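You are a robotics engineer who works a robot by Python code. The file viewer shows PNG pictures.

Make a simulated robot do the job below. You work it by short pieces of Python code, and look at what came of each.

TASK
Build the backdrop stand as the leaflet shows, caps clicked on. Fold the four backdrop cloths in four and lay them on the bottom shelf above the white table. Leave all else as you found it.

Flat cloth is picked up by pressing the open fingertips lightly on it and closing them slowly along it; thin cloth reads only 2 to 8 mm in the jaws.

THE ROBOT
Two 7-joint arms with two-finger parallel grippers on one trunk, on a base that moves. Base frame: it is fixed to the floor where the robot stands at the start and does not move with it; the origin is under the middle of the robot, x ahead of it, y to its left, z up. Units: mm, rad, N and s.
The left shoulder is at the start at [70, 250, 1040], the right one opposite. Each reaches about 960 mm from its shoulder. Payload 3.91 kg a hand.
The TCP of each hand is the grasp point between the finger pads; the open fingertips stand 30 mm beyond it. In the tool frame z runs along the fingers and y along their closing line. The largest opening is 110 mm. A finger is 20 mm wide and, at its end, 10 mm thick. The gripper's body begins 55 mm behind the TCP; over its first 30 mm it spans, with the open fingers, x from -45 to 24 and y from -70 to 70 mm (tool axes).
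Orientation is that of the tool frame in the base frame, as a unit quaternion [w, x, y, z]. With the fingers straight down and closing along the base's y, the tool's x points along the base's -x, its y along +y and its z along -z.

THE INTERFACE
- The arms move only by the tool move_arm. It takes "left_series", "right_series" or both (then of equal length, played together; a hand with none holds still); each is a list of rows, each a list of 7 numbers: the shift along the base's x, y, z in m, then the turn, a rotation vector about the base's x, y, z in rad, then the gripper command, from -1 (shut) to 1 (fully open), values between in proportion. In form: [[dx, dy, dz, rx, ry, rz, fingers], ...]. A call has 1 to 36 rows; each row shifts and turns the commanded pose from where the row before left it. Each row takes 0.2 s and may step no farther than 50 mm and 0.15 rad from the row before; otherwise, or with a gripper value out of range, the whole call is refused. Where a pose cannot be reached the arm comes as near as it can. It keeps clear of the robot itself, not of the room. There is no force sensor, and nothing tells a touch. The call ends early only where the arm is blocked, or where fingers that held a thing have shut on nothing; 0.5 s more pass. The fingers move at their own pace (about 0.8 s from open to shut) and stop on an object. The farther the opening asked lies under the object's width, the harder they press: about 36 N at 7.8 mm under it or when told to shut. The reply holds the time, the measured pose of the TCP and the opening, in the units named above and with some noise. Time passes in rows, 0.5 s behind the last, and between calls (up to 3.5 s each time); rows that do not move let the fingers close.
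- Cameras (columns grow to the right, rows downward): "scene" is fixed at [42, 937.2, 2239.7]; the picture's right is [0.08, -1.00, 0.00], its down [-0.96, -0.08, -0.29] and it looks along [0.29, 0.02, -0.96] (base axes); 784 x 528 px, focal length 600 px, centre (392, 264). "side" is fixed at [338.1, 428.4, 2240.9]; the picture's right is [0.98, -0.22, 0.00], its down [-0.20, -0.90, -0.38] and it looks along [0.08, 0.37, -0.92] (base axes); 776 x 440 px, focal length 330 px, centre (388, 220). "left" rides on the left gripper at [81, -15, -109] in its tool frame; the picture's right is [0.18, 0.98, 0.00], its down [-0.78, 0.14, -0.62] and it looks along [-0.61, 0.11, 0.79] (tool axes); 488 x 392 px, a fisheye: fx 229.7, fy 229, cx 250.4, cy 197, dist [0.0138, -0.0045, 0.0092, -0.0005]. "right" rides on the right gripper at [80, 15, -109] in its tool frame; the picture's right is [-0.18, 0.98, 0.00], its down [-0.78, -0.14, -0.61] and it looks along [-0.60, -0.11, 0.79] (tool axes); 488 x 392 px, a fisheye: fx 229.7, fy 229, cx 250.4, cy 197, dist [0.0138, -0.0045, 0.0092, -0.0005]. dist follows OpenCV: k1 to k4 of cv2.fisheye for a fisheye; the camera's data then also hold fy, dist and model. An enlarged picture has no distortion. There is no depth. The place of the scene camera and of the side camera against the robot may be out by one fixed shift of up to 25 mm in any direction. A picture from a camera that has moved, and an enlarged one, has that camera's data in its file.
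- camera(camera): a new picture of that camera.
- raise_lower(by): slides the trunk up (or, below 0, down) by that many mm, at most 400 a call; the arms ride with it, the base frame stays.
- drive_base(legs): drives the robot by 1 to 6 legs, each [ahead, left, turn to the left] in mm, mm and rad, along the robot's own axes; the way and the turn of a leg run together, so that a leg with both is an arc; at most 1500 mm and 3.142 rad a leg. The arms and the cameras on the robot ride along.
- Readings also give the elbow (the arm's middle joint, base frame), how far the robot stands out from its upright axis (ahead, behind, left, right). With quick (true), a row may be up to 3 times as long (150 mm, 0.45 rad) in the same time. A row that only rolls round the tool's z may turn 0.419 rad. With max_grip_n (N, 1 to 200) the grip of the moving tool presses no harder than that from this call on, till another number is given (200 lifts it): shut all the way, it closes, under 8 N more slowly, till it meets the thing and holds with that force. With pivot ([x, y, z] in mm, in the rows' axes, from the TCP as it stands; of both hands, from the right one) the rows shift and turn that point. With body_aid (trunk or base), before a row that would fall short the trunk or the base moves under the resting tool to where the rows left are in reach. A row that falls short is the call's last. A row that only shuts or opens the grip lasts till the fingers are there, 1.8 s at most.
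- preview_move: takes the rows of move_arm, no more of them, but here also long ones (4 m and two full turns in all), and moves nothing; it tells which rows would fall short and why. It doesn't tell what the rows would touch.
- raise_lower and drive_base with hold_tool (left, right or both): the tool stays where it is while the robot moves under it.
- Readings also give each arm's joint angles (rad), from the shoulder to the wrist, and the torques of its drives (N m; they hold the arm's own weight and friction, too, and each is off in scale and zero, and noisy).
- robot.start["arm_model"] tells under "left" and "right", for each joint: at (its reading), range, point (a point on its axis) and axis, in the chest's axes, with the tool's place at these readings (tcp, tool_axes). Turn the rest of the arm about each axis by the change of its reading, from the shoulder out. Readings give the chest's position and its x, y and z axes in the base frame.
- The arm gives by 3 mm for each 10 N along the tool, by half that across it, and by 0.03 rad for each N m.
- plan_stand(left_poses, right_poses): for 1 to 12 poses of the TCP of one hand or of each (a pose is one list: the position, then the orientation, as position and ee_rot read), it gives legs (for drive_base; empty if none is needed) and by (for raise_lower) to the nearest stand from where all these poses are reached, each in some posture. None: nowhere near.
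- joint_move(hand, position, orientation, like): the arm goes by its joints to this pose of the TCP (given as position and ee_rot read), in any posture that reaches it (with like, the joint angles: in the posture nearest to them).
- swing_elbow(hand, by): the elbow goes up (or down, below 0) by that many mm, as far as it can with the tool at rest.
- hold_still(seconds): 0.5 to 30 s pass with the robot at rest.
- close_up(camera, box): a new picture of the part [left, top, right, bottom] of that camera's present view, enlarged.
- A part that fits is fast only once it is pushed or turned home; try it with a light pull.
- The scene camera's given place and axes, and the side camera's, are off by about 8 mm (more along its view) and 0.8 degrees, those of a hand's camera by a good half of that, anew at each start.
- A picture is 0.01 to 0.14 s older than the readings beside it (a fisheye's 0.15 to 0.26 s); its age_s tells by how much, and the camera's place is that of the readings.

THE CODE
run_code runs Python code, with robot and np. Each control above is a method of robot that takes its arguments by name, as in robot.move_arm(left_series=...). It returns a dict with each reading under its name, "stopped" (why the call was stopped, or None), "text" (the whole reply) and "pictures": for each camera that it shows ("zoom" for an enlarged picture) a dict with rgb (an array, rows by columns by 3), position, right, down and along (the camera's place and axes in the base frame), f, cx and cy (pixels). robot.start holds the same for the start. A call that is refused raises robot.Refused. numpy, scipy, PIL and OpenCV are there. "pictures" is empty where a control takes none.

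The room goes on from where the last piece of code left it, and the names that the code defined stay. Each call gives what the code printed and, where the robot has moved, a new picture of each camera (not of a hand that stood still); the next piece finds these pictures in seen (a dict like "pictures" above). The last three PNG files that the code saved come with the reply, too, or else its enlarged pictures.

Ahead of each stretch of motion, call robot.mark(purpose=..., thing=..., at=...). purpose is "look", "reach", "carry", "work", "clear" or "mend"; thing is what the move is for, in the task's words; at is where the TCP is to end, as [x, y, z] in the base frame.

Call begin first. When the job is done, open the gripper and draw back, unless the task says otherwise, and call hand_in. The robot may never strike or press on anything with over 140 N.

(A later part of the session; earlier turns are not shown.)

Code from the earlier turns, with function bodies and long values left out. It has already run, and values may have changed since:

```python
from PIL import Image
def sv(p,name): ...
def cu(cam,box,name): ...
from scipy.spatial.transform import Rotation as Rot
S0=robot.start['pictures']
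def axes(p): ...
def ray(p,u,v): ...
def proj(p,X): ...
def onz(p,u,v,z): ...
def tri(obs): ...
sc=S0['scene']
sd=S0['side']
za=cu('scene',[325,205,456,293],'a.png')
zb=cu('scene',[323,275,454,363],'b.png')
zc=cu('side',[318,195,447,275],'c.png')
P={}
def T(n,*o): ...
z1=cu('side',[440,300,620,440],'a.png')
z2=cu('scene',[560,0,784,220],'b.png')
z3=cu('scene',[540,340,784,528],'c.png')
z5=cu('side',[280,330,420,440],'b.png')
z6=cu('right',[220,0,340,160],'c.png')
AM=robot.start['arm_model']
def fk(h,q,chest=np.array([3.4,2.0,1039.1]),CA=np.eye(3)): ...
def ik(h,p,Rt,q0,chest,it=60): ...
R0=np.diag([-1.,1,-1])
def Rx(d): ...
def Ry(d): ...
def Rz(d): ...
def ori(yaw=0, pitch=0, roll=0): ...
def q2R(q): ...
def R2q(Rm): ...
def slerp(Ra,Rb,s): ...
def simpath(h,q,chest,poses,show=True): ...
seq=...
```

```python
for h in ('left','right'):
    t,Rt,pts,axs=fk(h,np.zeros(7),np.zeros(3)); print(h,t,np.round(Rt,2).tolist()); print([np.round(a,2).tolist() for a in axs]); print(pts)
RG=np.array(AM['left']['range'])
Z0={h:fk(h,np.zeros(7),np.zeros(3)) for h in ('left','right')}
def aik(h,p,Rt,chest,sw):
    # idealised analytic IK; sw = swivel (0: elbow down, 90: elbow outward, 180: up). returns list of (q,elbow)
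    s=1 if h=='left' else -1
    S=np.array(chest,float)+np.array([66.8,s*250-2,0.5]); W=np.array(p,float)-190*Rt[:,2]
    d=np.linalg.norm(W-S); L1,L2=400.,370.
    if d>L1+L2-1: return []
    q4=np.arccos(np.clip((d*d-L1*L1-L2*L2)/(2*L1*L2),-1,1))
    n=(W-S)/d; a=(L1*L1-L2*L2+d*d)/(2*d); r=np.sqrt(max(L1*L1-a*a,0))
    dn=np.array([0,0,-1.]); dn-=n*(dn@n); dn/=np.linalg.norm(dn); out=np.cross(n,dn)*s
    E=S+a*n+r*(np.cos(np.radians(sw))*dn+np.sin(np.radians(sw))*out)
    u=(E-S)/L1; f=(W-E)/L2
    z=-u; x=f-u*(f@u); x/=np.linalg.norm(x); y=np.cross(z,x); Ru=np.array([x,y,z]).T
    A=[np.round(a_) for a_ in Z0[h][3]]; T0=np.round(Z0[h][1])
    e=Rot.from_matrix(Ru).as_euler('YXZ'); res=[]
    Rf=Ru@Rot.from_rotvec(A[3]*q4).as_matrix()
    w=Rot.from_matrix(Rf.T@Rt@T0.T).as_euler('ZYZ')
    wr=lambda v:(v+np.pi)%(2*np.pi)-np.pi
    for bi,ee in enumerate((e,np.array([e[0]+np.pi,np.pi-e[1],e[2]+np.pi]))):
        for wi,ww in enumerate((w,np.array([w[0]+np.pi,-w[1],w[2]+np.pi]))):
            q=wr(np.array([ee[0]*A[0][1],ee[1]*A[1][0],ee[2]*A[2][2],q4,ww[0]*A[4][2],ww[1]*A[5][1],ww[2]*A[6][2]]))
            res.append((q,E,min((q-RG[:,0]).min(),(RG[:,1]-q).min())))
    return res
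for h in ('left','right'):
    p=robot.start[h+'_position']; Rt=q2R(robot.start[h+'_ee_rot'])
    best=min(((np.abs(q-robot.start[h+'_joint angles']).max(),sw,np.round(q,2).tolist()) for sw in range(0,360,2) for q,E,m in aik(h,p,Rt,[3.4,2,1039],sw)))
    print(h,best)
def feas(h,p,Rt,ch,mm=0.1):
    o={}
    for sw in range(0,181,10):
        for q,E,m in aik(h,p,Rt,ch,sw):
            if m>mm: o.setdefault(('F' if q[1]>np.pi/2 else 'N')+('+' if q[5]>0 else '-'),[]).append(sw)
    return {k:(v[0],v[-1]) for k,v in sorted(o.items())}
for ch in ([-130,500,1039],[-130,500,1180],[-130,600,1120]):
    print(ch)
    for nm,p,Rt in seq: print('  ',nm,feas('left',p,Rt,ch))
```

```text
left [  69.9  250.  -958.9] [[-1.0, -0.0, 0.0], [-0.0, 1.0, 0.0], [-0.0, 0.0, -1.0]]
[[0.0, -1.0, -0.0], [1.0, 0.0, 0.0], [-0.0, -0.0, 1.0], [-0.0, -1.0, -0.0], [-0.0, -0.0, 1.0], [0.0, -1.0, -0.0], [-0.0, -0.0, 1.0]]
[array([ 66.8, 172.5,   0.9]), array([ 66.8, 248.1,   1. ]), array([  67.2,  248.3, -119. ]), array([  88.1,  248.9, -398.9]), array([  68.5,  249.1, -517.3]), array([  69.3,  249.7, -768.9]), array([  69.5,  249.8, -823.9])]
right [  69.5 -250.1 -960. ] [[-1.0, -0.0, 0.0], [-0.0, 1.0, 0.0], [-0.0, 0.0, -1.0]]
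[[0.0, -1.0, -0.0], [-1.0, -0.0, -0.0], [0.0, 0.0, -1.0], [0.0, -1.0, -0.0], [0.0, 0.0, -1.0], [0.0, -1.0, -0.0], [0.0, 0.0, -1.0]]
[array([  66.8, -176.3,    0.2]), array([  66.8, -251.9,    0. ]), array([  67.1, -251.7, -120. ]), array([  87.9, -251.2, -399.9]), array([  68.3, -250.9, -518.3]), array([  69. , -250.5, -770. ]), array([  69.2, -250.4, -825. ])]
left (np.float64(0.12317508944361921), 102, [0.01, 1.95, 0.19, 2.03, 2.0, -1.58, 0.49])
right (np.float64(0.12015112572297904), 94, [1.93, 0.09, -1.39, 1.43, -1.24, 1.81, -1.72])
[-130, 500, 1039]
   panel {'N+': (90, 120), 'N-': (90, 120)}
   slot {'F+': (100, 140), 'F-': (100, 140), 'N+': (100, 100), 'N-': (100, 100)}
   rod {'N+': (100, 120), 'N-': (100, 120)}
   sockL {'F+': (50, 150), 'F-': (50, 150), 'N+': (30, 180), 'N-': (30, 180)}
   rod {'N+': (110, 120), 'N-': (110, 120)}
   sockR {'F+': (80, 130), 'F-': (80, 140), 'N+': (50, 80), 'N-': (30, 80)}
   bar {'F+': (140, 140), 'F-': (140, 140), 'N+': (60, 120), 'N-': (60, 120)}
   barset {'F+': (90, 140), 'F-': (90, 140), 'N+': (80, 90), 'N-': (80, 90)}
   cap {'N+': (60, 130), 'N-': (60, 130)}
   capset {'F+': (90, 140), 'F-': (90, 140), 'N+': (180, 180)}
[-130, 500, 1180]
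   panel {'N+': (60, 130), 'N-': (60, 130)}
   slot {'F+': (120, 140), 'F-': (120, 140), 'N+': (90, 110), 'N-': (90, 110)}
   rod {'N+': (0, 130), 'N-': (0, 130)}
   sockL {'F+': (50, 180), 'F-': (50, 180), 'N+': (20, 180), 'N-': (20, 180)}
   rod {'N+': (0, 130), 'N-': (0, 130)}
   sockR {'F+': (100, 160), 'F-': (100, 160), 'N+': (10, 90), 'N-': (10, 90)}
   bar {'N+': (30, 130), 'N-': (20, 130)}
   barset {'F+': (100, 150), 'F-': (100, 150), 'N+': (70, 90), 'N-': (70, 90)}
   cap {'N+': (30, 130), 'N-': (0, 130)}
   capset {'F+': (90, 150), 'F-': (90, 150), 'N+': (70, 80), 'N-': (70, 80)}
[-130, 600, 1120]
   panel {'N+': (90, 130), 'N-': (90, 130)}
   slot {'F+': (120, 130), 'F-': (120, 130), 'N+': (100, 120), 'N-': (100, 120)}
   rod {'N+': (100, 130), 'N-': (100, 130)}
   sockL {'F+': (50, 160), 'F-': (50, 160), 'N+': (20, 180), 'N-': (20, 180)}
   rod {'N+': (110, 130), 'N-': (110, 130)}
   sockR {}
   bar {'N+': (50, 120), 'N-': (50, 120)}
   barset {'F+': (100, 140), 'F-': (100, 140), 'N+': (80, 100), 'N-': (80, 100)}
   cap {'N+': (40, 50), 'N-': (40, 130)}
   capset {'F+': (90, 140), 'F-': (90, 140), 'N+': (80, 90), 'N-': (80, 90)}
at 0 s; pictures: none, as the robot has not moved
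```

```python
A1=np.arctan(20/400); A2=np.arctan(20/370)
def aik(h,p,Rt,chest,sw):
    s=1 if h=='left' else -1
    S=np.array(chest,float)+np.array([66.8,s*250-2,0.5]); W=np.array(p,float)-190*Rt[:,2]
    d=np.linalg.norm(W-S); L1,L2=400.5,370.5
    if d>L1+L2-1: return []
    q4=np.arccos(np.clip((d*d-L1*L1-L2*L2)/(2*L1*L2),-1,1))+A1+A2
    n=(W-S)/d; a=(L1*L1-L2*L2+d*d)/(2*d); r=np.sqrt(max(L1*L1-a*a,0))
    dn=np.array([0,0,-1.]); dn-=n*(dn@n); dn/=np.linalg.norm(dn); out=np.cross(n,dn)*s
    E=S+a*n+r*(np.cos(np.radians(sw))*dn+np.sin(np.radians(sw))*out)
    u=(E-S)/L1; f=(W-E)/L2
    z=-u; x=f-u*(f@u); x/=np.linalg.norm(x); y=np.cross(z,x); Ru=np.array([x,y,z]).T@Rot.from_rotvec([0,A1,0]).as_matrix()
    A=[np.round(a_) for a_ in Z0[h][3]]; T0=np.round(Z0[h][1])
    e=Rot.from_matrix(Ru).as_euler('YXZ'); res=[]
    Rf=Ru@Rot.from_rotvec(A[3]*q4).as_matrix()
    w=Rot.from_matrix(Rf.T@Rt@T0.T).as_euler('ZYZ')
    wr=lambda v:(v+np.pi)%(2*np.pi)-np.pi
    for bi,ee in enumerate((e,np.array([e[0]+np.pi,np.pi-e[1],e[2]+np.pi]))):
        for wi,ww in enumerate((w,np.array([w[0]+np.pi,-w[1],w[2]+np.pi]))):
            q=wr(np.array([ee[0]*A[0][1],ee[1]*A[1][0],ee[2]*A[2][2],q4,ww[0]*A[4][2],ww[1]*A[5][1],ww[2]*A[6][2]]))
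            res.append((q,E,min((q-RG[:,0]).min(),(RG[:,1]-q).min())))
    return res
for h in ('left','right'):
    p=robot.start[h+'_position']; Rt=q2R(robot.start[h+'_ee_rot'])
    best=min(((np.abs(q-robot.start[h+'_joint angles']).max(),sw,np.round(q,2).tolist()) for sw in range(0,360,1) for q,E,m in aik(h,p,Rt,[3.4,2,1039],sw)))
    print(h,best)
def feas(h,p,Rt,ch,mm=0.1):
    o={}
    for sw in range(0,181,10):
        for q,E,m in aik(h,p,Rt,ch,sw):
            if m>mm and (q[5]<0)==(h=='left'): o.setdefault(('F' if q[1]>np.pi/2 else 'N'),[]).append(sw)
    return {k:(v[0],v[-1],len(v)) for k,v in sorted(o.items())}
for ch in ([-110,480,1200],[-110,480,1280],[-80,450,1250],[-150,500,1250]):
    print(ch)
    for nm,p,Rt in seq: print('  ',nm,feas('left',p,Rt,ch))
```

```text
left (np.float64(0.018841295168808947), 94, [0.11, 1.83, 0.18, 2.13, 1.94, -1.67, 0.59])
right (np.float64(0.013207213426721598), 102, [2.01, 0.15, -1.51, 1.54, -1.13, 1.7, -1.7])
[-110, 480, 1200]
   panel {'N': (70, 120, 6)}
   slot {'F': (120, 150, 4), 'N': (90, 100, 2)}
   rod {'N': (0, 130, 9)}
   sockL {'F': (40, 180, 13), 'N': (20, 180, 9)}
   rod {'N': (0, 120, 6)}
   sockR {}
   bar {'N': (30, 120, 10)}
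   barset {'F': (100, 150, 6), 'N': (70, 90, 3)}
   cap {'N': (20, 130, 12)}
   capset {'F': (80, 160, 9), 'N': (70, 80, 2)}
[-110, 480, 1280]
   panel {'N': (0, 130, 14)}
   slot {'F': (140, 150, 2), 'N': (80, 110, 4)}
   rod {'N': (0, 130, 14)}
   sockL {'F': (50, 180, 13), 'N': (10, 180, 12)}
   rod {'N': (0, 130, 14)}
   sockR {'F': (110, 170, 7), 'N': (0, 100, 11)}
   bar {'N': (0, 130, 14)}
   barset {'F': (100, 160, 7), 'N': (70, 100, 4)}
   cap {'N': (0, 130, 14)}
   capset {'F': (90, 160, 8), 'N': (60, 90, 4)}
[-80, 450, 1250]
   panel {'N': (0, 120, 10)}
   slot {'F': (120, 160, 5), 'N': (80, 110, 4)}
   rod {'N': (0, 130, 14)}
   sockL {'F': (50, 180, 12), 'N': (10, 180, 10)}
   rod {'N': (0, 130, 14)}
   sockR {'F': (100, 170, 8), 'N': (0, 90, 10)}
   bar {'N': (0, 130, 14)}
   barset {'F': (90, 160, 8), 'N': (70, 90, 3)}
   cap {'N': (0, 130, 14)}
   capset {'F': (80, 160, 9), 'N': (70, 80, 2)}
[-150, 500, 1250]
   panel {'N': (0, 130, 14)}
   slot {'F': (140, 140, 1), 'N': (80, 110, 4)}
   rod {'N': (0, 130, 14)}
   sockL {'F': (50, 180, 11), 'N': (10, 180, 11)}
   rod {'N': (0, 130, 11)}
   sockR {'F': (110, 160, 6), 'N': (0, 100, 11)}
   bar {'N': (0, 130, 14)}
   barset {'F': (110, 150, 5), 'N': (70, 100, 4)}
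   cap {'N': (0, 130, 14)}
   capset {'F': (100, 160, 7), 'N': (70, 90, 3)}
at 0 s; pictures: none, as the robot has not moved
```

```python
LOG=[]
ST=dict(robot.start)
def upd(r,quiet=False):
    global ST
    for k,v in r.items():
        if k not in ('pictures',): ST[k]=v
    if r.get('stopped'): print('STOPPED:',r['stopped']); print(r['text'])
    if not quiet: show()
    return r
def show():
    for h in ('left','right'):
        print(h,np.array(ST[h+'_position']),'w',ST[h+'_grip_width'],'q',np.round(ST[h+'_joint angles'],2).tolist(),'elb',np.array(ST[h+'_elbow']))
    print('t',ST['clock'],'base',ST['robot x, y, heading'],'chest',ST['chest position'])
robot.mark(purpose='reach',thing='backdrop panel',at=[540,965,918])
r=upd(robot.drive_base(legs=[[-128,90,0],[0,392,0]]))
print(r['text'])
r=upd(robot.raise_lower(by=235,hold_tool='both'))
print(r['text'])
```

```text
left [ 269.3  929.6 1001.1] w 110.0 q [0.12, 1.83, 0.18, 2.14, 1.95, -1.67, 0.6] elb [ -48.2 1119.9 1149.2]
right [ 371.6  553.2 1078.9] w 110.0 q [2.01, 0.16, -1.5, 1.55, -1.13, 1.7, -1.7] elb [ 302.   191.  1212.1]
t 3.6 base [-123.8, 482.5, -0.003] chest [-122.9, 485.1, 1039.4]
clock: 3.6
left_position: [269.3, 929.6, 1001.1]
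left_ee_rot: [-0.001, -0.001, 1.0, 0.002]
left_grip_width: 110.0
left_joint angles: [0.117, 1.834, 0.178, 2.14, 1.948, -1.672, 0.599]
left_joint torques: [6.88, 20.97, 6.86, -2.65, 0.11, -0.18, -0.1]
left_elbow: [-48.2, 1119.9, 1149.2]
right_position: [371.6, 553.2, 1078.9]
right_ee_rot: [-0.002, 0.002, 1.0, 0.003]
right_grip_width: 110.0
right_joint angles: [2.014, 0.155, -1.503, 1.55, -1.129, 1.702, -1.698]
right_joint torques: [23.5, 2.55, 8.08, -4.12, 0.04, -0.06, 0.16]
right_elbow: [302.0, 191.0, 1212.1]
trunk travel left (down, up): [-475.0, 465.0]
robot x, y, heading: [-123.8, 482.5, -0.003]
stands out: [540.0, 290.0, 720.0, 360.0]
chest position: [-122.9, 485.1, 1039.4]
chest axes: [[1.0, -0.0016, -0.0031], [0.0016, 1.0, -0.0007], [0.0031, 0.0006, 1.0]]
left [269.5 931.  999.2] w 110.0 q [0.05, 1.54, -0.29, 2.2, 1.4, -1.4, 0.66] elb [ -35.1 1134.  1258. ]
right [ 371.2  555.1 1077.7] w 110.0 q [1.72, 0.16, -1.75, 1.73, -1.45, 1.39, -1.6] elb [ 337.  188. 1332.]
t 7.6 base [-123.8, 482.6, -0.003] chest [-122.2, 486.9, 1275.0]
clock: 7.6
left_position: [269.5, 931.0, 999.2]
left_ee_rot: [0.0, -0.002, 1.0, 0.001]
left_grip_width: 110.0
left_joint angles: [0.049, 1.539, -0.286, 2.203, 1.4, -1.4, 0.658]
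left_joint torques: [6.96, 22.77, 7.35, 0.9, 0.22, -0.2, -0.01]
left_elbow: [-35.1, 1134.0, 1258.0]
right_position: [371.2, 555.1, 1077.7]
right_ee_rot: [-0.001, 0.002, 1.0, 0.001]
right_grip_width: 110.0
right_joint angles: [1.723, 0.164, -1.751, 1.731, -1.447, 1.391, -1.597]
right_joint torques: [25.28, 1.91, 9.6, -1.16, 0.17, 0.03, 0.09]
right_elbow: [337.0, 188.0, 1332.0]
trunk travel left (down, up): [-710.0, 230.0]
robot x, y, heading: [-123.8, 482.6, -0.003]
stands out: [550.0, 290.0, 730.0, 360.0]
chest position: [-122.2, 486.9, 1275.0]
chest axes: [[1.0, -0.0016, -0.0031], [0.0016, 1.0, -0.0019], [0.0031, 0.0019, 1.0]]
at 8 s; pictures: scene, right, left, side
```

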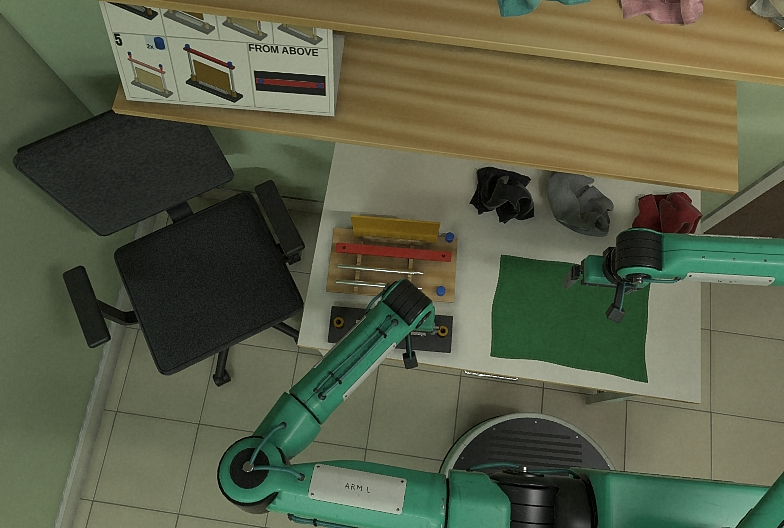

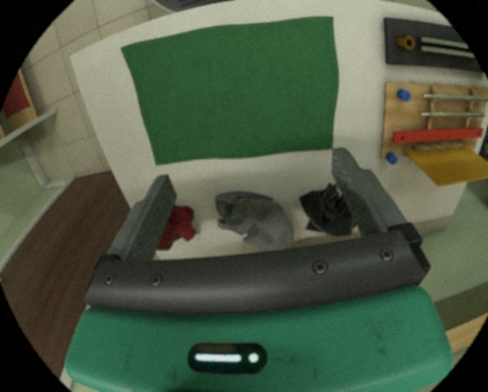

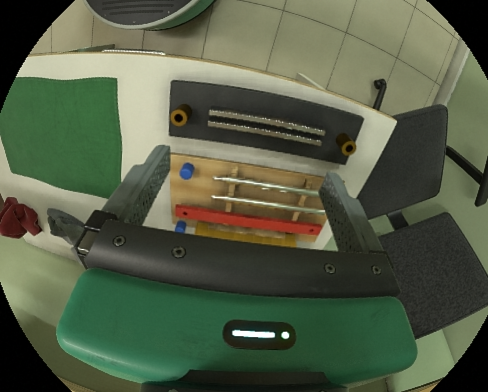

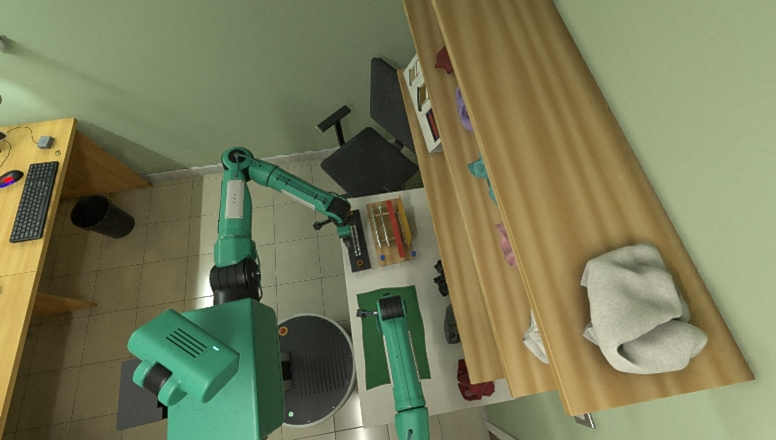

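```python
from PIL import ImageDraw
def cam(c): return robot.camera(camera=c)['pictures'][c]
def zoom(c,X,half,name=None,marks=(),base=None):
    p=base or cam(c); u,v=proj(p,X); H,W=p['rgb'].shape[:2]
    hw=half*(W/H if c in('scene','side') else 1)
    u=min(max(u,hw),W-hw); v=min(max(v,half),H-half)
    z=robot.close_up(camera=c,box=[int(round(u-hw)),int(round(v-half)),int(round(u+hw)),int(round(v+half))])['pictures']['zoom']
    if name: draw(z,name,marks)
    return z
def draw(z,name,marks=(),scale=1,gain=1.0):
    im=Image.fromarray(np.clip(np.asarray(z['rgb']).astype(float)*gain,0,255).astype(np.uint8))
    if scale!=1: im=im.resize((int(im.width*scale),int(im.height*scale)),Image.BICUBIC)
    d=ImageDraw.Draw(im)
    for m in marks:
        u,v=proj(z,m)*scale; d.line([u-5,v,u+5,v],fill=(255,0,255)); d.line([u,v-5,u,v+5],fill=(255,0,255))
    if name: im.save(name)
    return im
def tile(ims,name,cols=2):
    w=max(i.width for i in ims); h=max(i.height for i in ims); rows=(len(ims)+cols-1)//cols
    o=Image.new('RGB',(w*cols,h*rows))
    for k,i in enumerate(ims): o.paste(i,((k%cols)*w,(k//cols)*h))
    o.save(name)
Lp=cam('left'); mk=list(P.values())
h1=zoom('left',P['sockR']+[0,20,-10],42,base=Lp); h2=zoom('left',P['sockL']-[0,20,10],42,base=Lp)
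h3=zoom('left',[450,880,800],50,base=Lp); h4=zoom('left',[450,1060,800],50,base=Lp)
tile([draw(h,None,mk) for h in (h1,h2,h3,h4)],'a.png')
for h in (h1,h2,h3,h4): print(h['f'],h['cx'],h['cy'],h['along'],h['rgb'].shape)
```

```text
1078.1 558.8 639.7 [ 0.6  0.1 -0.8] (488, 488, 3)
1060.0 -194.1 508.0 [ 0.6  0.1 -0.8] (488, 488, 3)
1033.9 475.2 218.7 [ 0.6  0.1 -0.8] (488, 488, 3)
1016.0 -7.5 153.9 [ 0.6  0.1 -0.8] (488, 488, 3)
at 8 s; pictures: a.png
```

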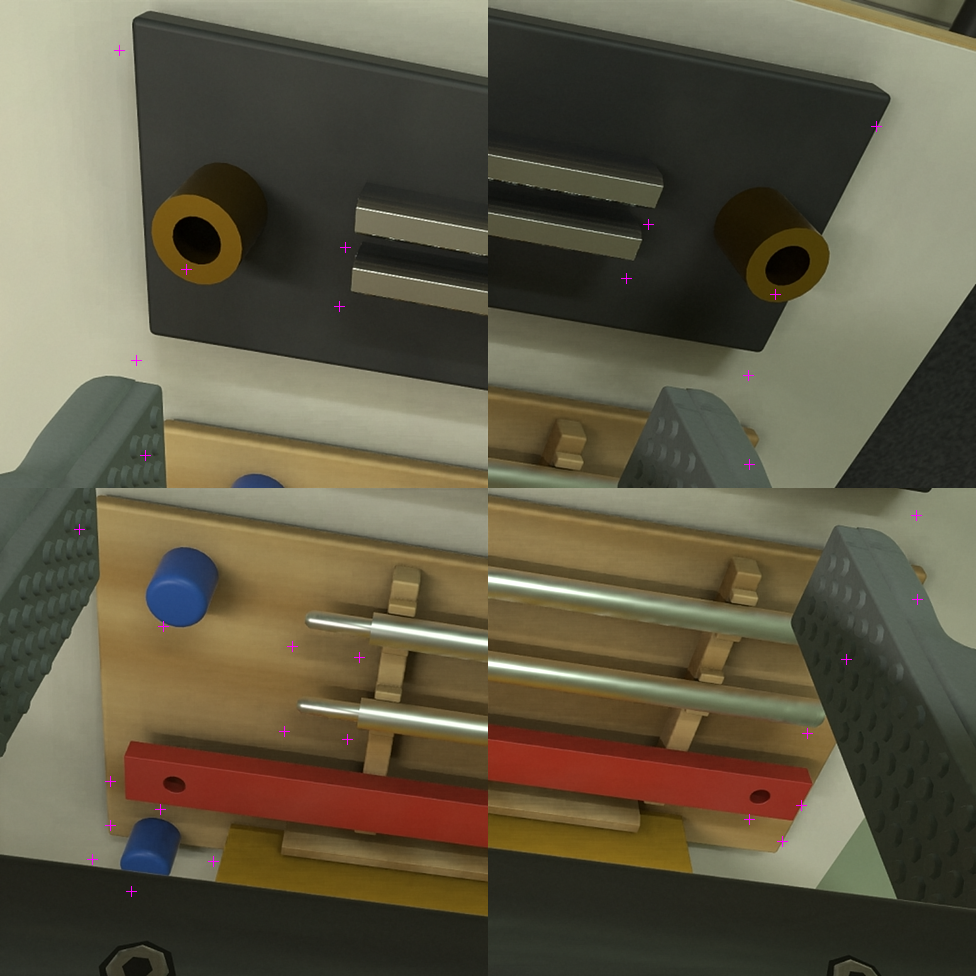

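```python
Rp=cam('right')
g1=zoom('right',[305,840,800],42,base=Rp); g2=zoom('right',[480,850,800],45,base=Rp)
g3=zoom('right',[380,700,777],80,base=Rp); g4=zoom('right',[350,330,777],80,base=Rp)
tile([draw(h,None) for h in (g1,g2,g3,g4)],'a.png')
s1=cu('scene',[480,240,665,390],'b.png'); s2=cu('side',[345,275,455,400],'c.png')
```

```text
at 8 s; pictures: a.png, b.png, c.png
```

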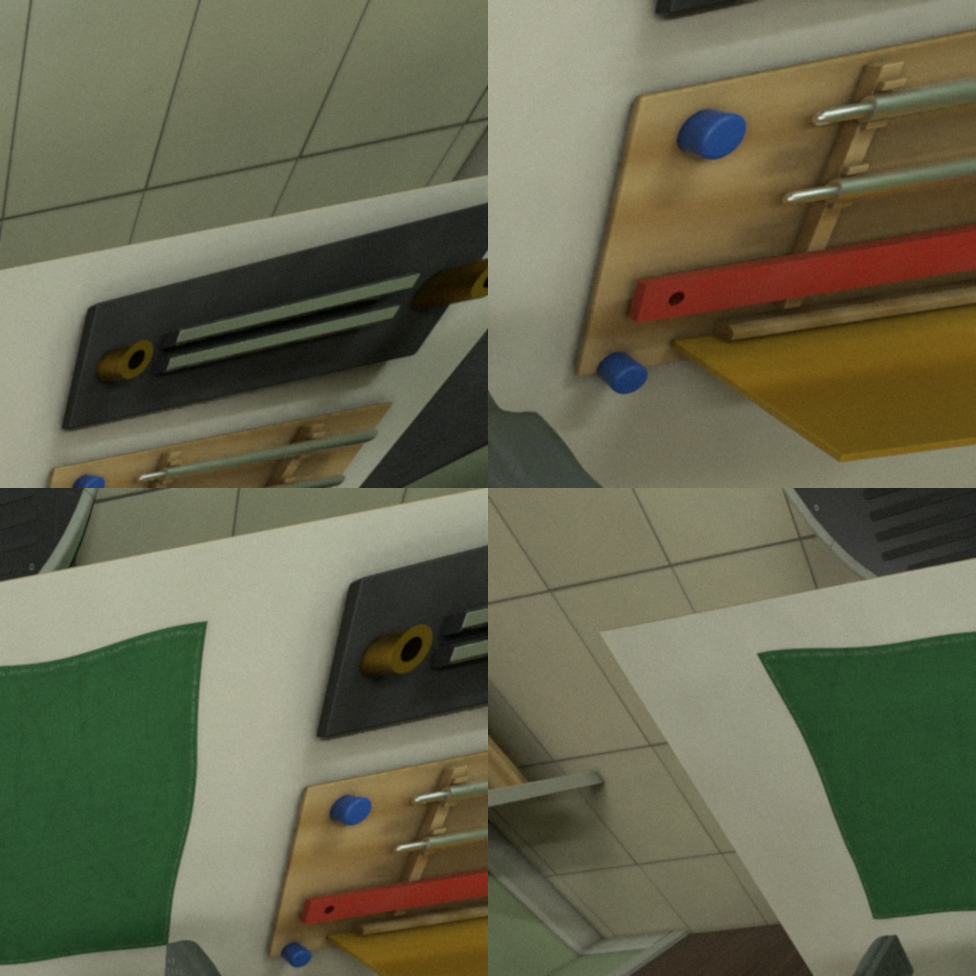

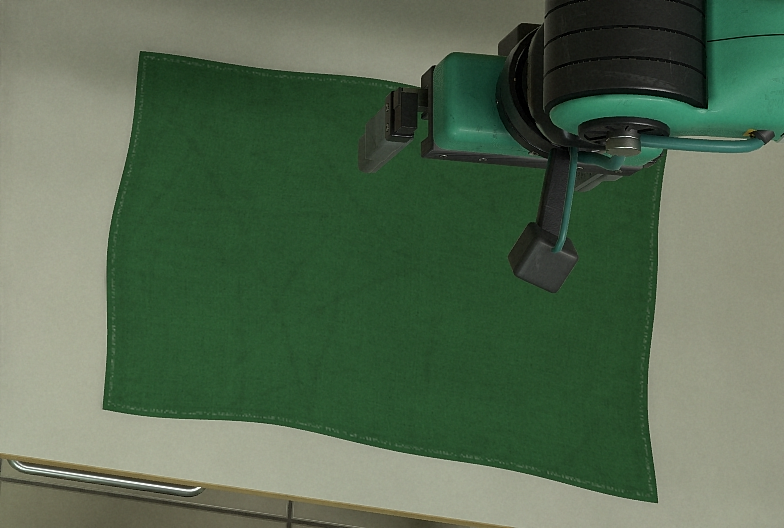

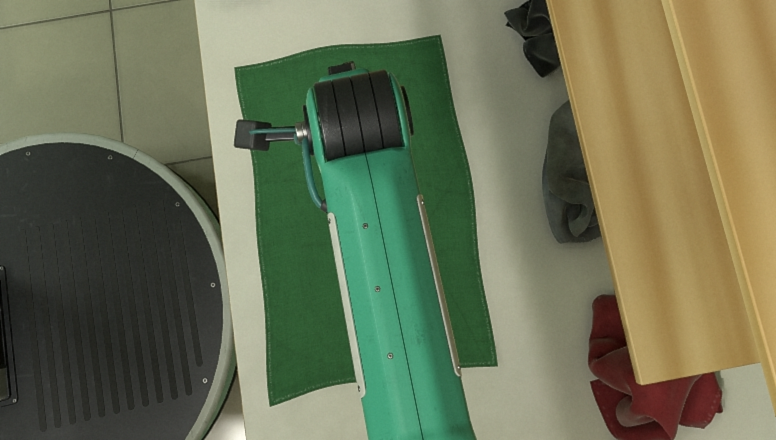

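```python
from scipy.optimize import least_squares
OBS=[]
def ob(c,shot,p,sig=1.5,**kw):
    q={k:v for k,v in p.items() if k!='rgb'}
    for n,(u,v) in kw.items(): OBS.append((c,shot,q,u,v,n,sig))
def mk_(p,f,cx,cy): return dict(position=p['position'],right=p['right'],down=p['down'],along=p['along'],f=f,cx=cx,cy=cy)
ob('scene',None,zb,sockL=(93.5,282),sockR=(717.5,335),capN=(707,91),baseFL=(52,187),baseFR=(777,248),baseNL=(28,400),baseNR=(765,461),slotN_L=(192,319),slotN_R=(614,354),slotF_L=(197,275),slotF_R=(617,311))
ob('scene',None,za,holeL=(114,255),holeR=(709.5,306),barFL=(69,224),barNL=(64,279),barFR=(758,282),barNR=(755,337),panTR=(691,107),panTL=(155,63),panBR=(666,226),capF=(747,187),rodF_sh=(533,404),rodF_tip=(591,409),rodN_sh=(526,496),rodN_tip=(584,502),rodF_end=(78,364),rodN_end=(67,457))
ob('side',None,zc,sockL=(209,96.5),sockR=(264.5,373.5),baseFL=(258,77),baseNL=(159,97),baseFR=(327,400),baseNR=(220,423),holeL=(426,50),holeR=(492.5,318),barFL=(433,28),barNL=(409,32),barFR=(511,338),barNR=(485,343),panTR=(545,237),panBR=(532,288),capF=(560,320),capN=(388.5,341.5),rodF_sh=(417.5,252),rodF_tip=(423,279),rodN_sh=(370.5,262),rodN_tip=(376,289),slotN_L=(209,147),slotN_R=(247,334),slotF_L=(229,143),slotF_R=(266,330))
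ob('side',None,zc,3,panTL=(484,-3),rodF_end=(371,54),rodN_end=(326,63))
ob('scene',None,s1,gFL=(140,51),gNL=(103,409),gNR=(658,502))
ob('side',None,s2,gFL=(440,35),gNL=(235,68),gNR=(271,406),gFR=(497,365))
ob('left','L0',mk_(S0['left'],182.8,95.7,391.9),1.0,gFL=(193,384),gNL=(295,242),gNR=(23,130),gFR=(23,345))
ob('right','R0',mk_(S0['right'],205.8,46.5,441.2),1.0,gFL=(449,272),gFR=(193,301))
ob('left','L1',h1,sockR=(197,239),baseNR=(133,20),baseFR=(151,332),slotN_R=(356,219),slotF_R=(352,278))
ob('left','L1',h2,sockL=(299,265),baseNL=(402,97),baseFL=(274,350),slotN_L=(171,196),slotF_L=(150,249))
ob('left','L1',h3,capN=(177,114),rodN_tip=(306,133),rodN_sh=(372,140),rodF_tip=(298,218),rodF_sh=(360,225),holeR=(174,296),barNR=(126,269),barFR=(125,311))
ob('left','L1',h4,holeL=(272,308),barNL=(324,297),barFL=(306,332))
ob('right','R1',g1,sockR=(137,359),sockL=(488,281),baseNR=(97,307),baseFR=(71,428),baseFL=(414,353),slotN_R=(181,340),slotF_R=(169,363),slotN_L=(415,281),slotF_L=(395,311))
ob('right','R1',g2,capN=(236,134),capF=(142,377),holeR=(189,298),panTR=(351,459),rodN_tip=(326,121),rodF_tip=(295,198),barNR=(158,281),barFR=(151,320))
ob('right','R1',g3,gNL=(207,134),sockR=(412,161))
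ob('right','R1',g4,gNR=(269,166),gFR=(386,431),tabNR=(112,145))
ob('scene',None,S0['scene'],0.7,tabNR=(701,404))
CAL={}; SH={}; PT={}
def corr(p,c,shot=None,CALx=None,SHx=None):
    CALx=CAL if CALx is None else CALx; SHx=SH if SHx is None else SHx
    A=axes(p); pos=np.array(p['position'],float); q=dict(p)
    x=CALx.get(c,np.zeros(6)).copy()
    if shot in SHx: x=x+SHx[shot]
    pos=pos+A.T@x[:3]; A=Rot.from_rotvec(x[3:]*1e-3).as_matrix().T@A
    q.update(position=pos,right=A[0],down=A[1],along=A[2]); return q
EXTRA=[]
def ba(verbose=True):
    cams=['scene','side','left','right']; shots=sorted({o[1] for o in OBS if o[1]}); 
    names=sorted({o[5] for o in OBS if not isinstance(o[5],tuple) and not o[5].startswith('#')})
    names=[n for n in names if sum(o[5]==n for o in OBS)>=2]
    for n in names:
        if n not in PT: PT[n]=tri([(o[2],o[3],o[4]) for o in OBS if o[5]==n])[0]
    x0=np.concatenate([CAL.get(c,np.zeros(6)) for c in cams]+[SH.get(s,np.zeros(6)) for s in shots]+[PT[n] for n in names])
    grp={}
    for o in OBS:
        if o[5] in names or o[5] in KP: grp.setdefault(id(o[2]),[]).append(o)
    def unpack(x):
        C={c:x[6*i:6*i+6] for i,c in enumerate(cams)}; k=24
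        S={s:x[k+6*i:k+6*i+6] for i,s in enumerate(shots)}; k+=6*len(shots)
        return C,S,{n:x[k+3*i:k+3*i+3] for i,n in enumerate(names)}
    def res(x):
        C,S,X=unpack(x); r=[]
        for g in grp.values():
            q=corr(g[0][2],g[0][0],g[0][1],C,S)
            uv=np.atleast_2d(proj(q,[X[o[5]] if o[5] in X else KP[o[5]] for o in g]))
            r.append(((uv-np.array([[o[3],o[4]] for o in g]))/np.array([[o[6]] for o in g])).ravel())
        for c in cams: r.append(C[c]/(np.array([14,14,16,10,10,10]) if c in('scene','side') else np.array([3,3,3,6,6,6])))
        for s in shots: r.append(S[s]/np.array([2,2,2,3,3,3]))
        for f in EXTRA: r.append(np.atleast_1d(f(X)))
        return np.concatenate(r)
    sol=least_squares(res,x0,loss='soft_l1',f_scale=2.0)
    C,S,X=unpack(sol.x); CAL.update(C); SH.update(S); PT.update(X)
    if verbose:
        print('rms',np.sqrt(np.mean(sol.fun**2)))
        for c in cams: print(c,C[c])
        for s in shots: print(s,S[s])
        for o in OBS:
            if o[5] in X or o[5] in KP:
                e=proj(corr(o[2],o[0],o[1]),X[o[5]] if o[5] in X else KP[o[5]])-[o[3],o[4]]
                if np.linalg.norm(e)>3*o[6]: print('  out',o[0],o[1],o[5],e)
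KP={}
# level table: equal heights
EXTRA.append(lambda X:np.array([X['sockL'][2]-X['sockR'][2],X['holeL'][2]-X['holeR'][2],X['gFL'][2]-X['gNR'][2],X['gNL'][2]-X['gFR'][2],X['gFL'][2]-X['gNL'][2],X['capF'][2]-X['capN'][2],X['panTL'][2]-X['panTR'][2],X['baseNL'][2]-X['baseFR'][2],X['rodN_sh'][2]-X['rodN_end'][2],X['rodF_sh'][2]-X['rodF_end'][2]])/0.7)
ba()
for n in sorted(PT): print(n,PT[n])
```

```text
rms 0.45813697841147105
scene [-3.2  5.2  9.7 -4.1  0.1 -6.4]
side [ 1.1 -0.9  6.1  2.3 -4.1 -0.8]
left [ 1.6  2.1 -1.  -1.1 -2.5  1. ]
right [-2.1 -1.1  1.  -2.6 -2.6 -4. ]
L0 [ 0.1 -0.2  0.6 -0.6 -0.3  0.4]
L1 [ 0.6  1.1 -1.1  0.4 -0.3 -0.1]
R0 [-0.3 -1.   0.8  0.2 -1.7 -2. ]
R1 [-0.5  0.5 -0.4 -0.8  1.   1. ]
barFL [ 502.4 1117.4  801. ]
barFR [502.  828.2 800.1]
barNL [ 478.7 1116.7  801.7]
barNR [479.2 828.3 798.4]
baseFL [ 342.4 1112.6  783.8]
baseFR [343.3 814.5 782.9]
baseNL [ 254.7 1112.3  782.8]
baseNR [255.9 813.8 781.5]
capF [544.9 835.  797.4]
capN [402.7 848.1 797.5]
gFL [517.2 699.9 768.7]
gFR [486.7 319.5 768.8]
gNL [256.1 715.9 768.8]
gNR [226.2 336.  768.7]
holeL [ 491.1 1097.5  799.9]
holeR [490.5 847.7 799.7]
panBR [528.4 867.8 788.3]
panTL [ 533.5 1077.2  917.8]
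panTR [533.5 867.5 917.8]
rodF_end [ 443.7 1107.5  795.5]
rodF_sh [443.1 917.9 795.5]
rodF_tip [443.3 893.7 795.4]
rodN_end [ 403.7 1107.7  794.7]
rodN_sh [403.5 917.9 794.8]
rodN_tip [403.7 893.8 795.5]
slotF_L [ 307.3 1047.9  802.3]
slotF_R [307.7 878.3 801.2]
slotN_L [ 290.  1047.9  802.1]
slotN_R [290.8 878.5 801.6]
sockL [ 299.5 1088.4  814.4]
sockR [299.2 838.3 814.8]
tabNR [187.9 207.5 759.4]
at 8 s; pictures: none, as the robot has not moved
```

```python
def C(p,c,shot=None): return corr(p,c,shot)
print('shelf corner top',tri([(C(z1,'side'),205,263),(C(z2,'scene'),675,459)]),'bot',tri([(C(z1,'side'),202,264),(C(z2,'scene'),666,466)]))
print('shelf left',tri([(C(sc,'scene'),113,109),(C(sd,'side'),398,70)]))
print('panBR',tri([(C(za,'scene'),666,226),(C(g2,'right','R1'),185,342)]))
print('tray',tri([(C(zb,'scene'),782,163),(C(g2,'right','R1'),150,96),(C(h3,'left','L1'),97,8)]))
CMD={h:[np.array(ST[h+'_position'],float),q2R(ST[h+'_ee_rot']),110.] for h in ('left','right')}
def sync(h):
    CMD[h][0]=np.array(ST[h+'_position'],float); CMD[h][1]=q2R(ST[h+'_ee_rot'])
def W(p=None,R=None,g=None,v=None,n=None,d=None): return dict(p=p,R=R,g=g,v=v,n=n,d=d)
def ang(Ra,Rb): return np.linalg.norm(Rot.from_matrix(Rb@Ra.T).as_rotvec())
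def plan(left=None,right=None,v=45,w=0.14,sm=2.0):
    H={h:x for h,x in (('left',left),('right',right)) if x}
    n=len(next(iter(H.values()))); K={h:[tuple(CMD[h])] for h in H}; ts=[0.]
    for i in range(n):
        dt=0
        for h in H:
            wp=H[h][i]; p0,Ra,g0=K[h][-1]
            p=p0 if wp['p'] is None else np.array(wp['p'],float)
            if wp['d'] is not None: p=p+np.array(wp['d'],float)
            Rb=Ra if wp['R'] is None else wp['R']; g=g0 if wp['g'] is None else float(wp['g'])
            K[h].append((p,Rb,g)); dt=max(dt,np.linalg.norm(p-p0)/(wp['v'] or v),ang(Ra,Rb)/w,wp['n'] or 0)
        ts.append(ts[-1]+max(dt,1e-3))
    Tt=ts[-1]+sm; N=max(1,int(np.ceil(Tt-1e-6))); rows={h:[] for h in H}; end={}
    def at(h,t):
        t=min(max(t,0),ts[-1]); i=min(np.searchsorted(ts,t,side='right')-1,n-1); s=(t-ts[i])/(ts[i+1]-ts[i]); a,b=K[h][i],K[h][i+1]
        return a[0]+(b[0]-a[0])*s, slerp(a[1],b[1],s), a[2]+(b[2]-a[2])*s
    for h in H:
        pp,Rp_=CMD[h][0],CMD[h][1]
        for k in range(1,N+1):
            t=k*Tt/N; smp=[at(h,t-x) for x in (np.linspace(0,sm,9) if sm>0 else [0])]
            p=np.mean([s[0] for s in smp],0); Rm=Rot.from_matrix([s[1] for s in smp]).mean().as_matrix(); g=np.mean([s[2] for s in smp])
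            rows[h].append([float(x) for x in np.r_[(p-pp)/1000,Rot.from_matrix(Rm@Rp_.T).as_rotvec(),np.clip(g/55-1,-1,1)]]); pp,Rp_=p,Rm
        end[h]=list(K[h][-1])
    return rows,end
def pv(left=None,right=None,**k):
    rows,end=plan(left,right,**k); n=len(next(iter(rows.values())))
    if n>36:
        m=int(np.ceil(n/36)); 
        def merge(rs):
            o=[]
            for i in range(0,len(rs),m):
                c=rs[i:i+m]; Rr=Rot.identity()
                for x in c: Rr=Rot.from_rotvec(x[3:6])*Rr
                o.append([float(y) for y in np.r_[np.sum([x[:3] for x in c],0),Rr.as_rotvec(),c[-1][6]]])
            return o
        rows={h:merge(x) for h,x in rows.items()}
    r=robot.preview_move(**{h+'_series':x for h,x in rows.items()}); print('rows',n,r['text']); return r
def run(rows,end,quiet=False,**kw):
    n=len(next(iter(rows.values())))
    for i in range(0,n,36):
        r=upd(robot.move_arm(**{h+'_series':x[i:i+36] for h,x in rows.items()},**kw),True)
        if r.get('stopped'):
            for h in rows: sync(h); CMD[h][2]=(rows[h][min(i+35,n-1)][6]+1)*55
            show(); return r
    for h in end:
        CMD[h]=end[h]
        if not quiet: print(h,np.array(ST[h+'_position']),'err',np.array(ST[h+'_position'])-CMD[h][0],'rot(mrad)',Rot.from_matrix(q2R(ST[h+'_ee_rot'])@CMD[h][1].T).as_rotvec()*1000,'w',ST[h+'_grip_width'],'q',np.round(ST[h+'_joint angles'],2).tolist(),'elb',np.array(ST[h+'_elbow']),'t',ST['clock'])
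    return r
def go(left=None,right=None,v=45,w=0.14,sm=2.0,quiet=False,**kw):
    rows,end=plan(left,right,v,w,sm); return run(rows,end,quiet,**kw)
def grip(left=None,right=None,n=1,**kw):
    G={h:g for h,g in (('left',left),('right',right)) if g is not None}
    rows={h:[[0,0,0,0,0,0,float(np.clip(g/55-1,-1,1))]]*n for h,g in G.items()}
    return run(rows,{h:[CMD[h][0],CMD[h][1],float(g)] for h,g in G.items()},**kw)
Rpan=ori(-90,-33)
pre=np.array([533.5,966,912])-52*Rpan[:,2]
print(pre)
pv([W([470,935,985],ori(-75,-27),50),W(pre,Rpan,44)])
```

```text
shelf corner top (array([ 560.1,  310.1, 1156. ]), [0.8, 0.8]) bot (array([ 560.7,  308.3, 1139.9]), [0.5, 0.5])
shelf left (array([ 632.2, 1556.7, 1154.5]), [1.8, 1.8])
panBR (array([530.9, 867. , 782.7]), [1.0, 1.0])
tray (array([381.1, 813.6, 771.2]), [1.0, 0.4, 0.7])
[533.5 937.7 955.6]
rows 14 every row is in reach
at 8 s; pictures: scene, side
```

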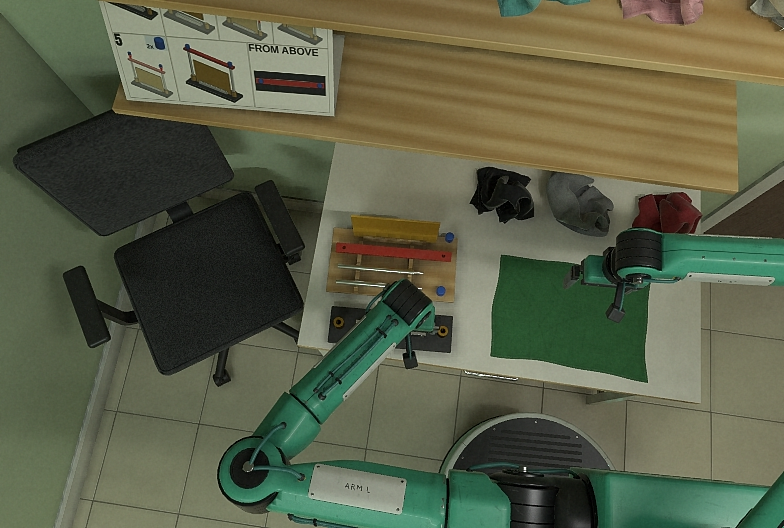

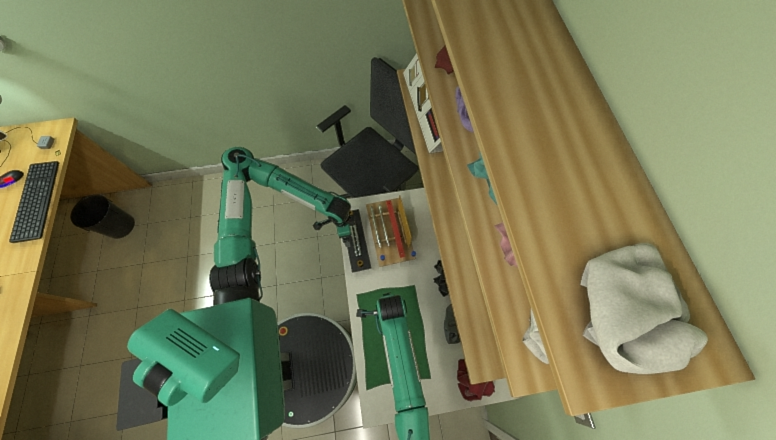

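```python
robot.mark(purpose='reach',thing='backdrop panel',at=[533.5,966,912])
r=go([W([455,935,988],ori(-72,-26),62),W([512,938,964],Rpan,56),W([533.5,950,936],Rpan,44,v=25)])
Lp=cam('left')
k1=zoom('left',[533.5,1010,918],90,base=Lp)
k2=zoom('left',[533.5,1077,918],45,base=Lp)
mk=[PT[n] for n in PT]
tile([draw(C(k,'left'),None,mk) for k in (k1,k2)],'a.png')
k3=zoom('scene',[533,950,950],50,'b.png')
```

```text
left [532.2 949.2 939. ] err [-1.3 -0.8  3. ] rot(mrad) [-5.4  3.1 -0.6] w 43.0 q [1.13, 0.83, -1.33, 1.39, 0.81, -1.73, -1.04] elb [ 204.1 1016.  1159.1] t 12.0
at 12 s; pictures: scene, left, side, a.png, b.png
```

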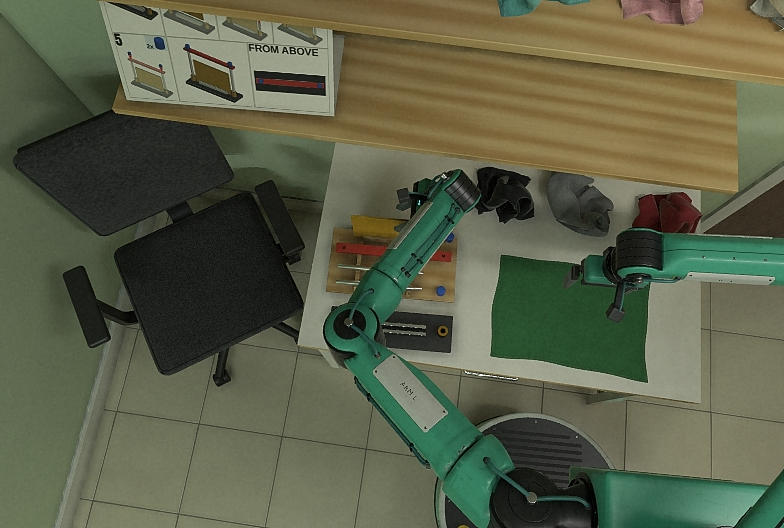

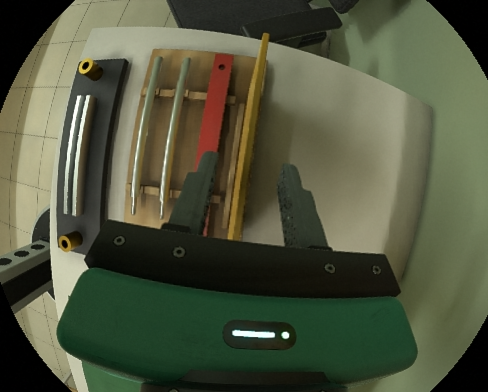

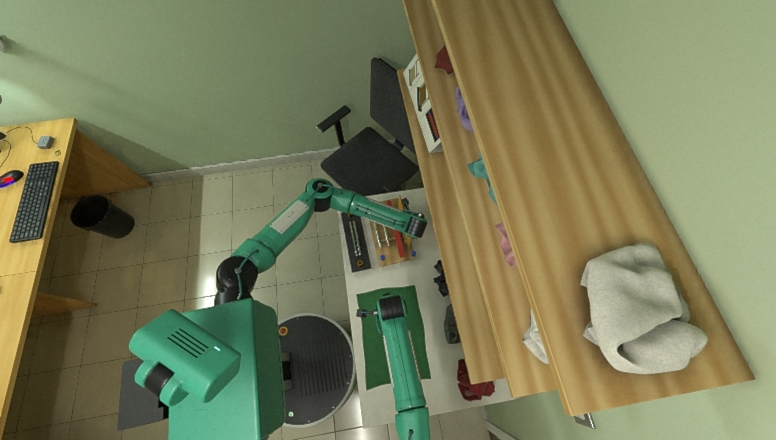

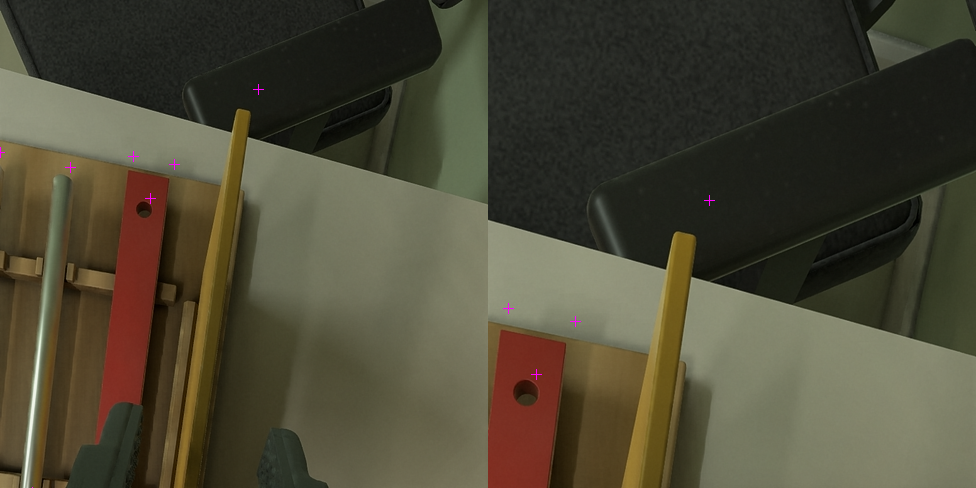

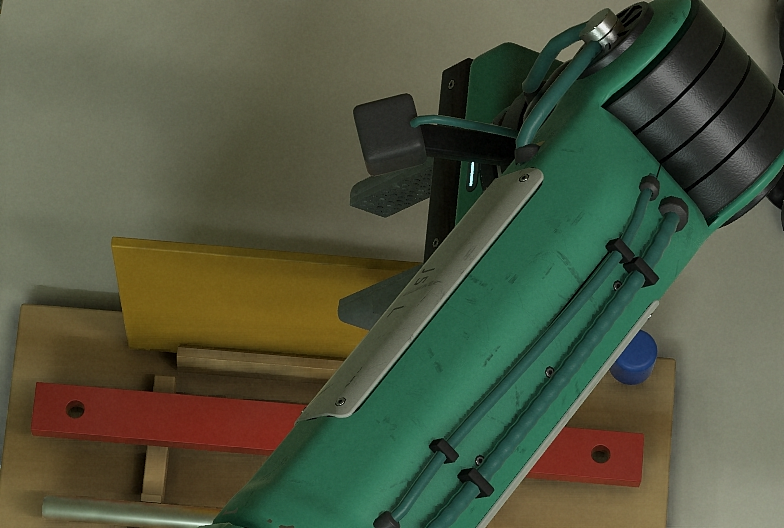

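```python
k3_=k3
k4=zoom('left',PT['sockL']-[0,20,10],42,base=Lp); k5=zoom('left',PT['sockR']+[0,20,-10],42,base=Lp)
k6=zoom('left',[440,1090,796],45,base=Lp); k7=zoom('left',[533,966,915],52,base=Lp)
tile([draw(C(k,'left'),None,gain=1.4) for k in (k4,k5,k6,k7)],'a.png')
print(robot.hold_still.__doc__)
```

```text
None
at 12 s; pictures: a.png
```

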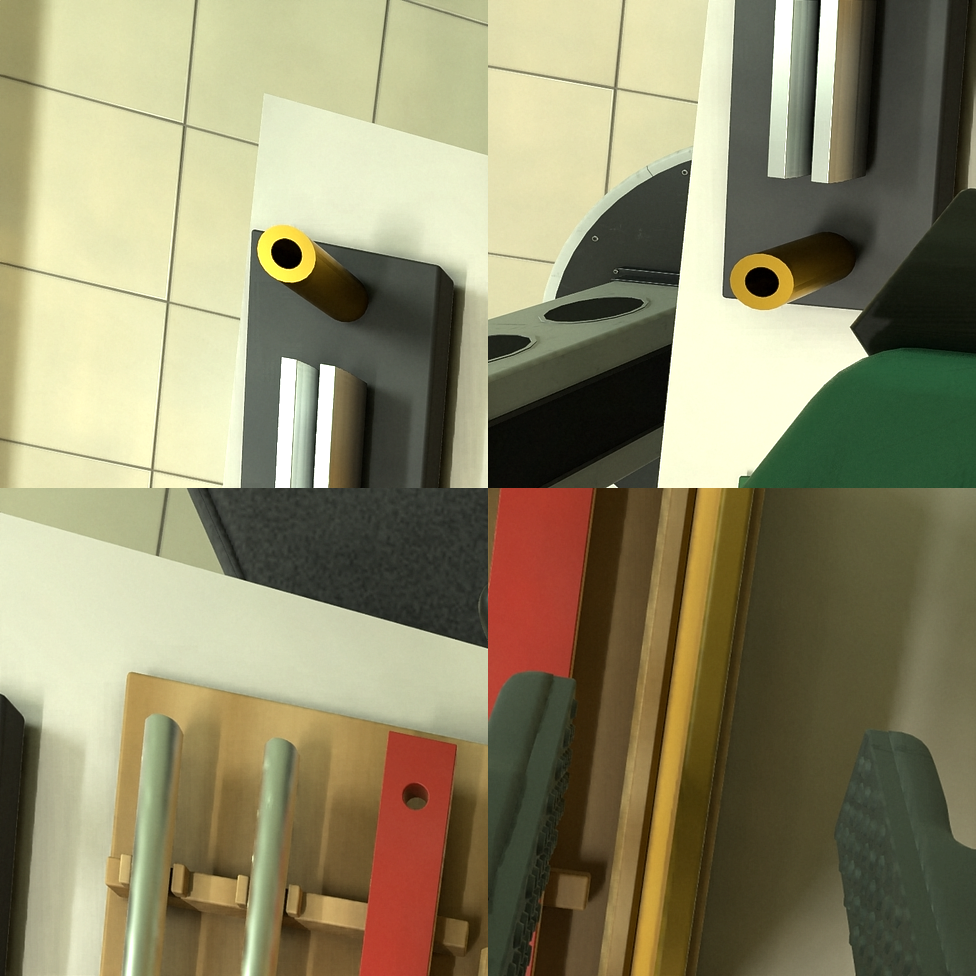

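```python
ob('left','L2',k4,sockL=(287,253),baseFL=(440,268),baseNL=(252,230))
ob('left','L2',k5,sockR=(274,282),baseNR=(235,296))
ob('left','L2',k6,holeL=(414,308),barNL=(388,243),barFL=(457,256))
ob('left','L2',k2,panTL=(197,233))
ba()
for n in ('sockL','sockR','panTL','panTR','holeL','holeR','gFL','rodN_sh','rodF_sh'): print(n,PT[n])
def toolpose(h): return np.array(ST[h+'_position'],float),q2R(ST[h+'_ee_rot'])
def intool(p,h,pose=None):
    # camera p (cal. only) expressed in the tool frame
    t,Rt=pose or toolpose(h); q=dict(corr(p,h)); A=axes(q)@Rt
    q.update(position=Rt.T@(np.array(q['position'])-t),right=A[0],down=A[1],along=A[2]); return q
kt=intool(k7,'left'); print(kt['position'])
for uv in ((87,191),(378,244)): print(onz(kt,*uv,30))
# panel top edge in the tool frame (shot-corrected)
def true_tool(p,h,shot,pose=None):
    t,Rt=pose or toolpose(h); a=corr(p,h); b=corr(p,h,shot); dR=axes(b).T@axes(a)
    return np.array(b['position'])+dR@(t-np.array(a['position'])), dR@Rt
tt,Rt=true_tool(k7,'left','L2'); print('true tool',tt,'told',ST['left_position'])
print([Rt.T@(PT[n]-tt) for n in ('panTL','panTR')])
print([onz(C(k7,'left','L2'),*uv,PT['panTL'][2]) for uv in ((238,5),(266,5),(180,480),(208,480))])
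```

```text
rms 0.4937577717990171
scene [-2.3 10.4 13.1 -2.8  1.1 -7.4]
side [-1.3 -0.1  9.4  0.8 -4.1 -1.3]
left [ 1.4 -0.3 -1.9 -0.4 -4.3  0.8]
right [-2.9 -2.4  0.6 -1.7 -3.  -5.2]
L0 [ 0.1 -0.   0.5 -0.7  0.3 -0.1]
L1 [-0.3  0.9 -1.   0.7 -0.7 -1.8]
L2 [ 0.8 -1.  -0.3 -0.1 -0.7  2.1]
R0 [-0.2 -1.1  0.6  0.4 -1.3 -2. ]
R1 [-1.   0.1 -0.3 -0.8  0.6  0.7]
sockL [ 296.4 1085.2  814.6]
sockR [296.7 836.1 814.6]
panTL [ 529.5 1074.4  917.4]
panTR [530.2 865.4 917.4]
holeL [ 487.5 1094.6  799.8]
holeR [487.4 845.5 799.6]
gFL [514.1 698.  768.9]
rodN_sh [400.5 915.5 794.5]
rodF_sh [440.  915.5 795.3]
[  81.3  -14.1 -110.1]
[  7.8 -23.6  30. ]
[ 6.5 22.3 30. ]
true tool [532.8 950.3 939.2] told [532.2, 949.2, 939.0]
[array([92.6, -3.5, 85.4]), array([-83.3,  -2.2, -27.5])]
[array([ 527.9, 1004.3,  917.4]), array([ 532.1, 1005. ,  917.4]), array([529.3, 930.7, 917.4]), array([533.8, 931.2, 917.4])]
at 12 s; pictures: none, as the robot has not moved
```

```python
def off(h): return CMD[h][0]-np.array(ST[h+'_position'])
o=off('left')
r=go([W(np.array([530.7,963.5,911])+o,Rpan,22,v=15)],sm=1.5)
r=grip(left=0)
print(r['text'])
```

```text
left [530.8 963.2 910. ] err [-1.2 -1.1  2. ] rot(mrad) [ 1.8  2.2 -2.3] w 22.0 q [1.1, 0.83, -1.34, 1.34, 0.78, -1.67, -1.04] elb [ 199.9 1016.1 1147.9] t 13.2
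left [531.2 963.1 910.3] err [-0.8 -1.2  2.3] rot(mrad) [0.5 2.7 0.8] w 4.4 q [1.1, 0.83, -1.34, 1.34, 0.78, -1.67, -1.04] elb [ 199.9 1016.1 1149. ] t 13.8
clock: 13.8
left_position: [531.2, 963.1, 910.3]
left_ee_rot: [-0.202, 0.678, 0.678, 0.2]
left_grip_width: 4.4
left_joint angles: [1.098, 0.829, -1.337, 1.34, 0.785, -1.67, -1.045]
left_joint torques: [18.46, 7.18, 7.67, 1.22, -0.21, -0.43, -0.09]
left_elbow: [199.9, 1016.1, 1149.0]
right_position: [371.5, 555.2, 1078.3]
right_ee_rot: [-0.001, 0.002, 1.0, 0.002]
right_grip_width: 110.0
right_joint angles: [1.726, 0.162, -1.749, 1.733, -1.443, 1.393, -1.593]
right_joint torques: [24.8, 1.91, 9.39, -1.26, 0.08, -0.02, 0.08]
right_elbow: [337.0, 188.0, 1332.0]
left joints allow a turn about the tool's z of: [2.094, -5.236]
trunk travel left (down, up): [-710.0, 230.0]
robot x, y, heading: [-123.8, 482.6, -0.003]
stands out: [710.0, 290.0, 610.0, 360.0]
chest position: [-120.6, 486.3, 1274.4]
chest axes: [[1.0, -0.0016, -0.0044], [0.0016, 1.0, -0.0015], [0.0044, 0.0015, 1.0]]
at 14 s; pictures: scene, left, side
```

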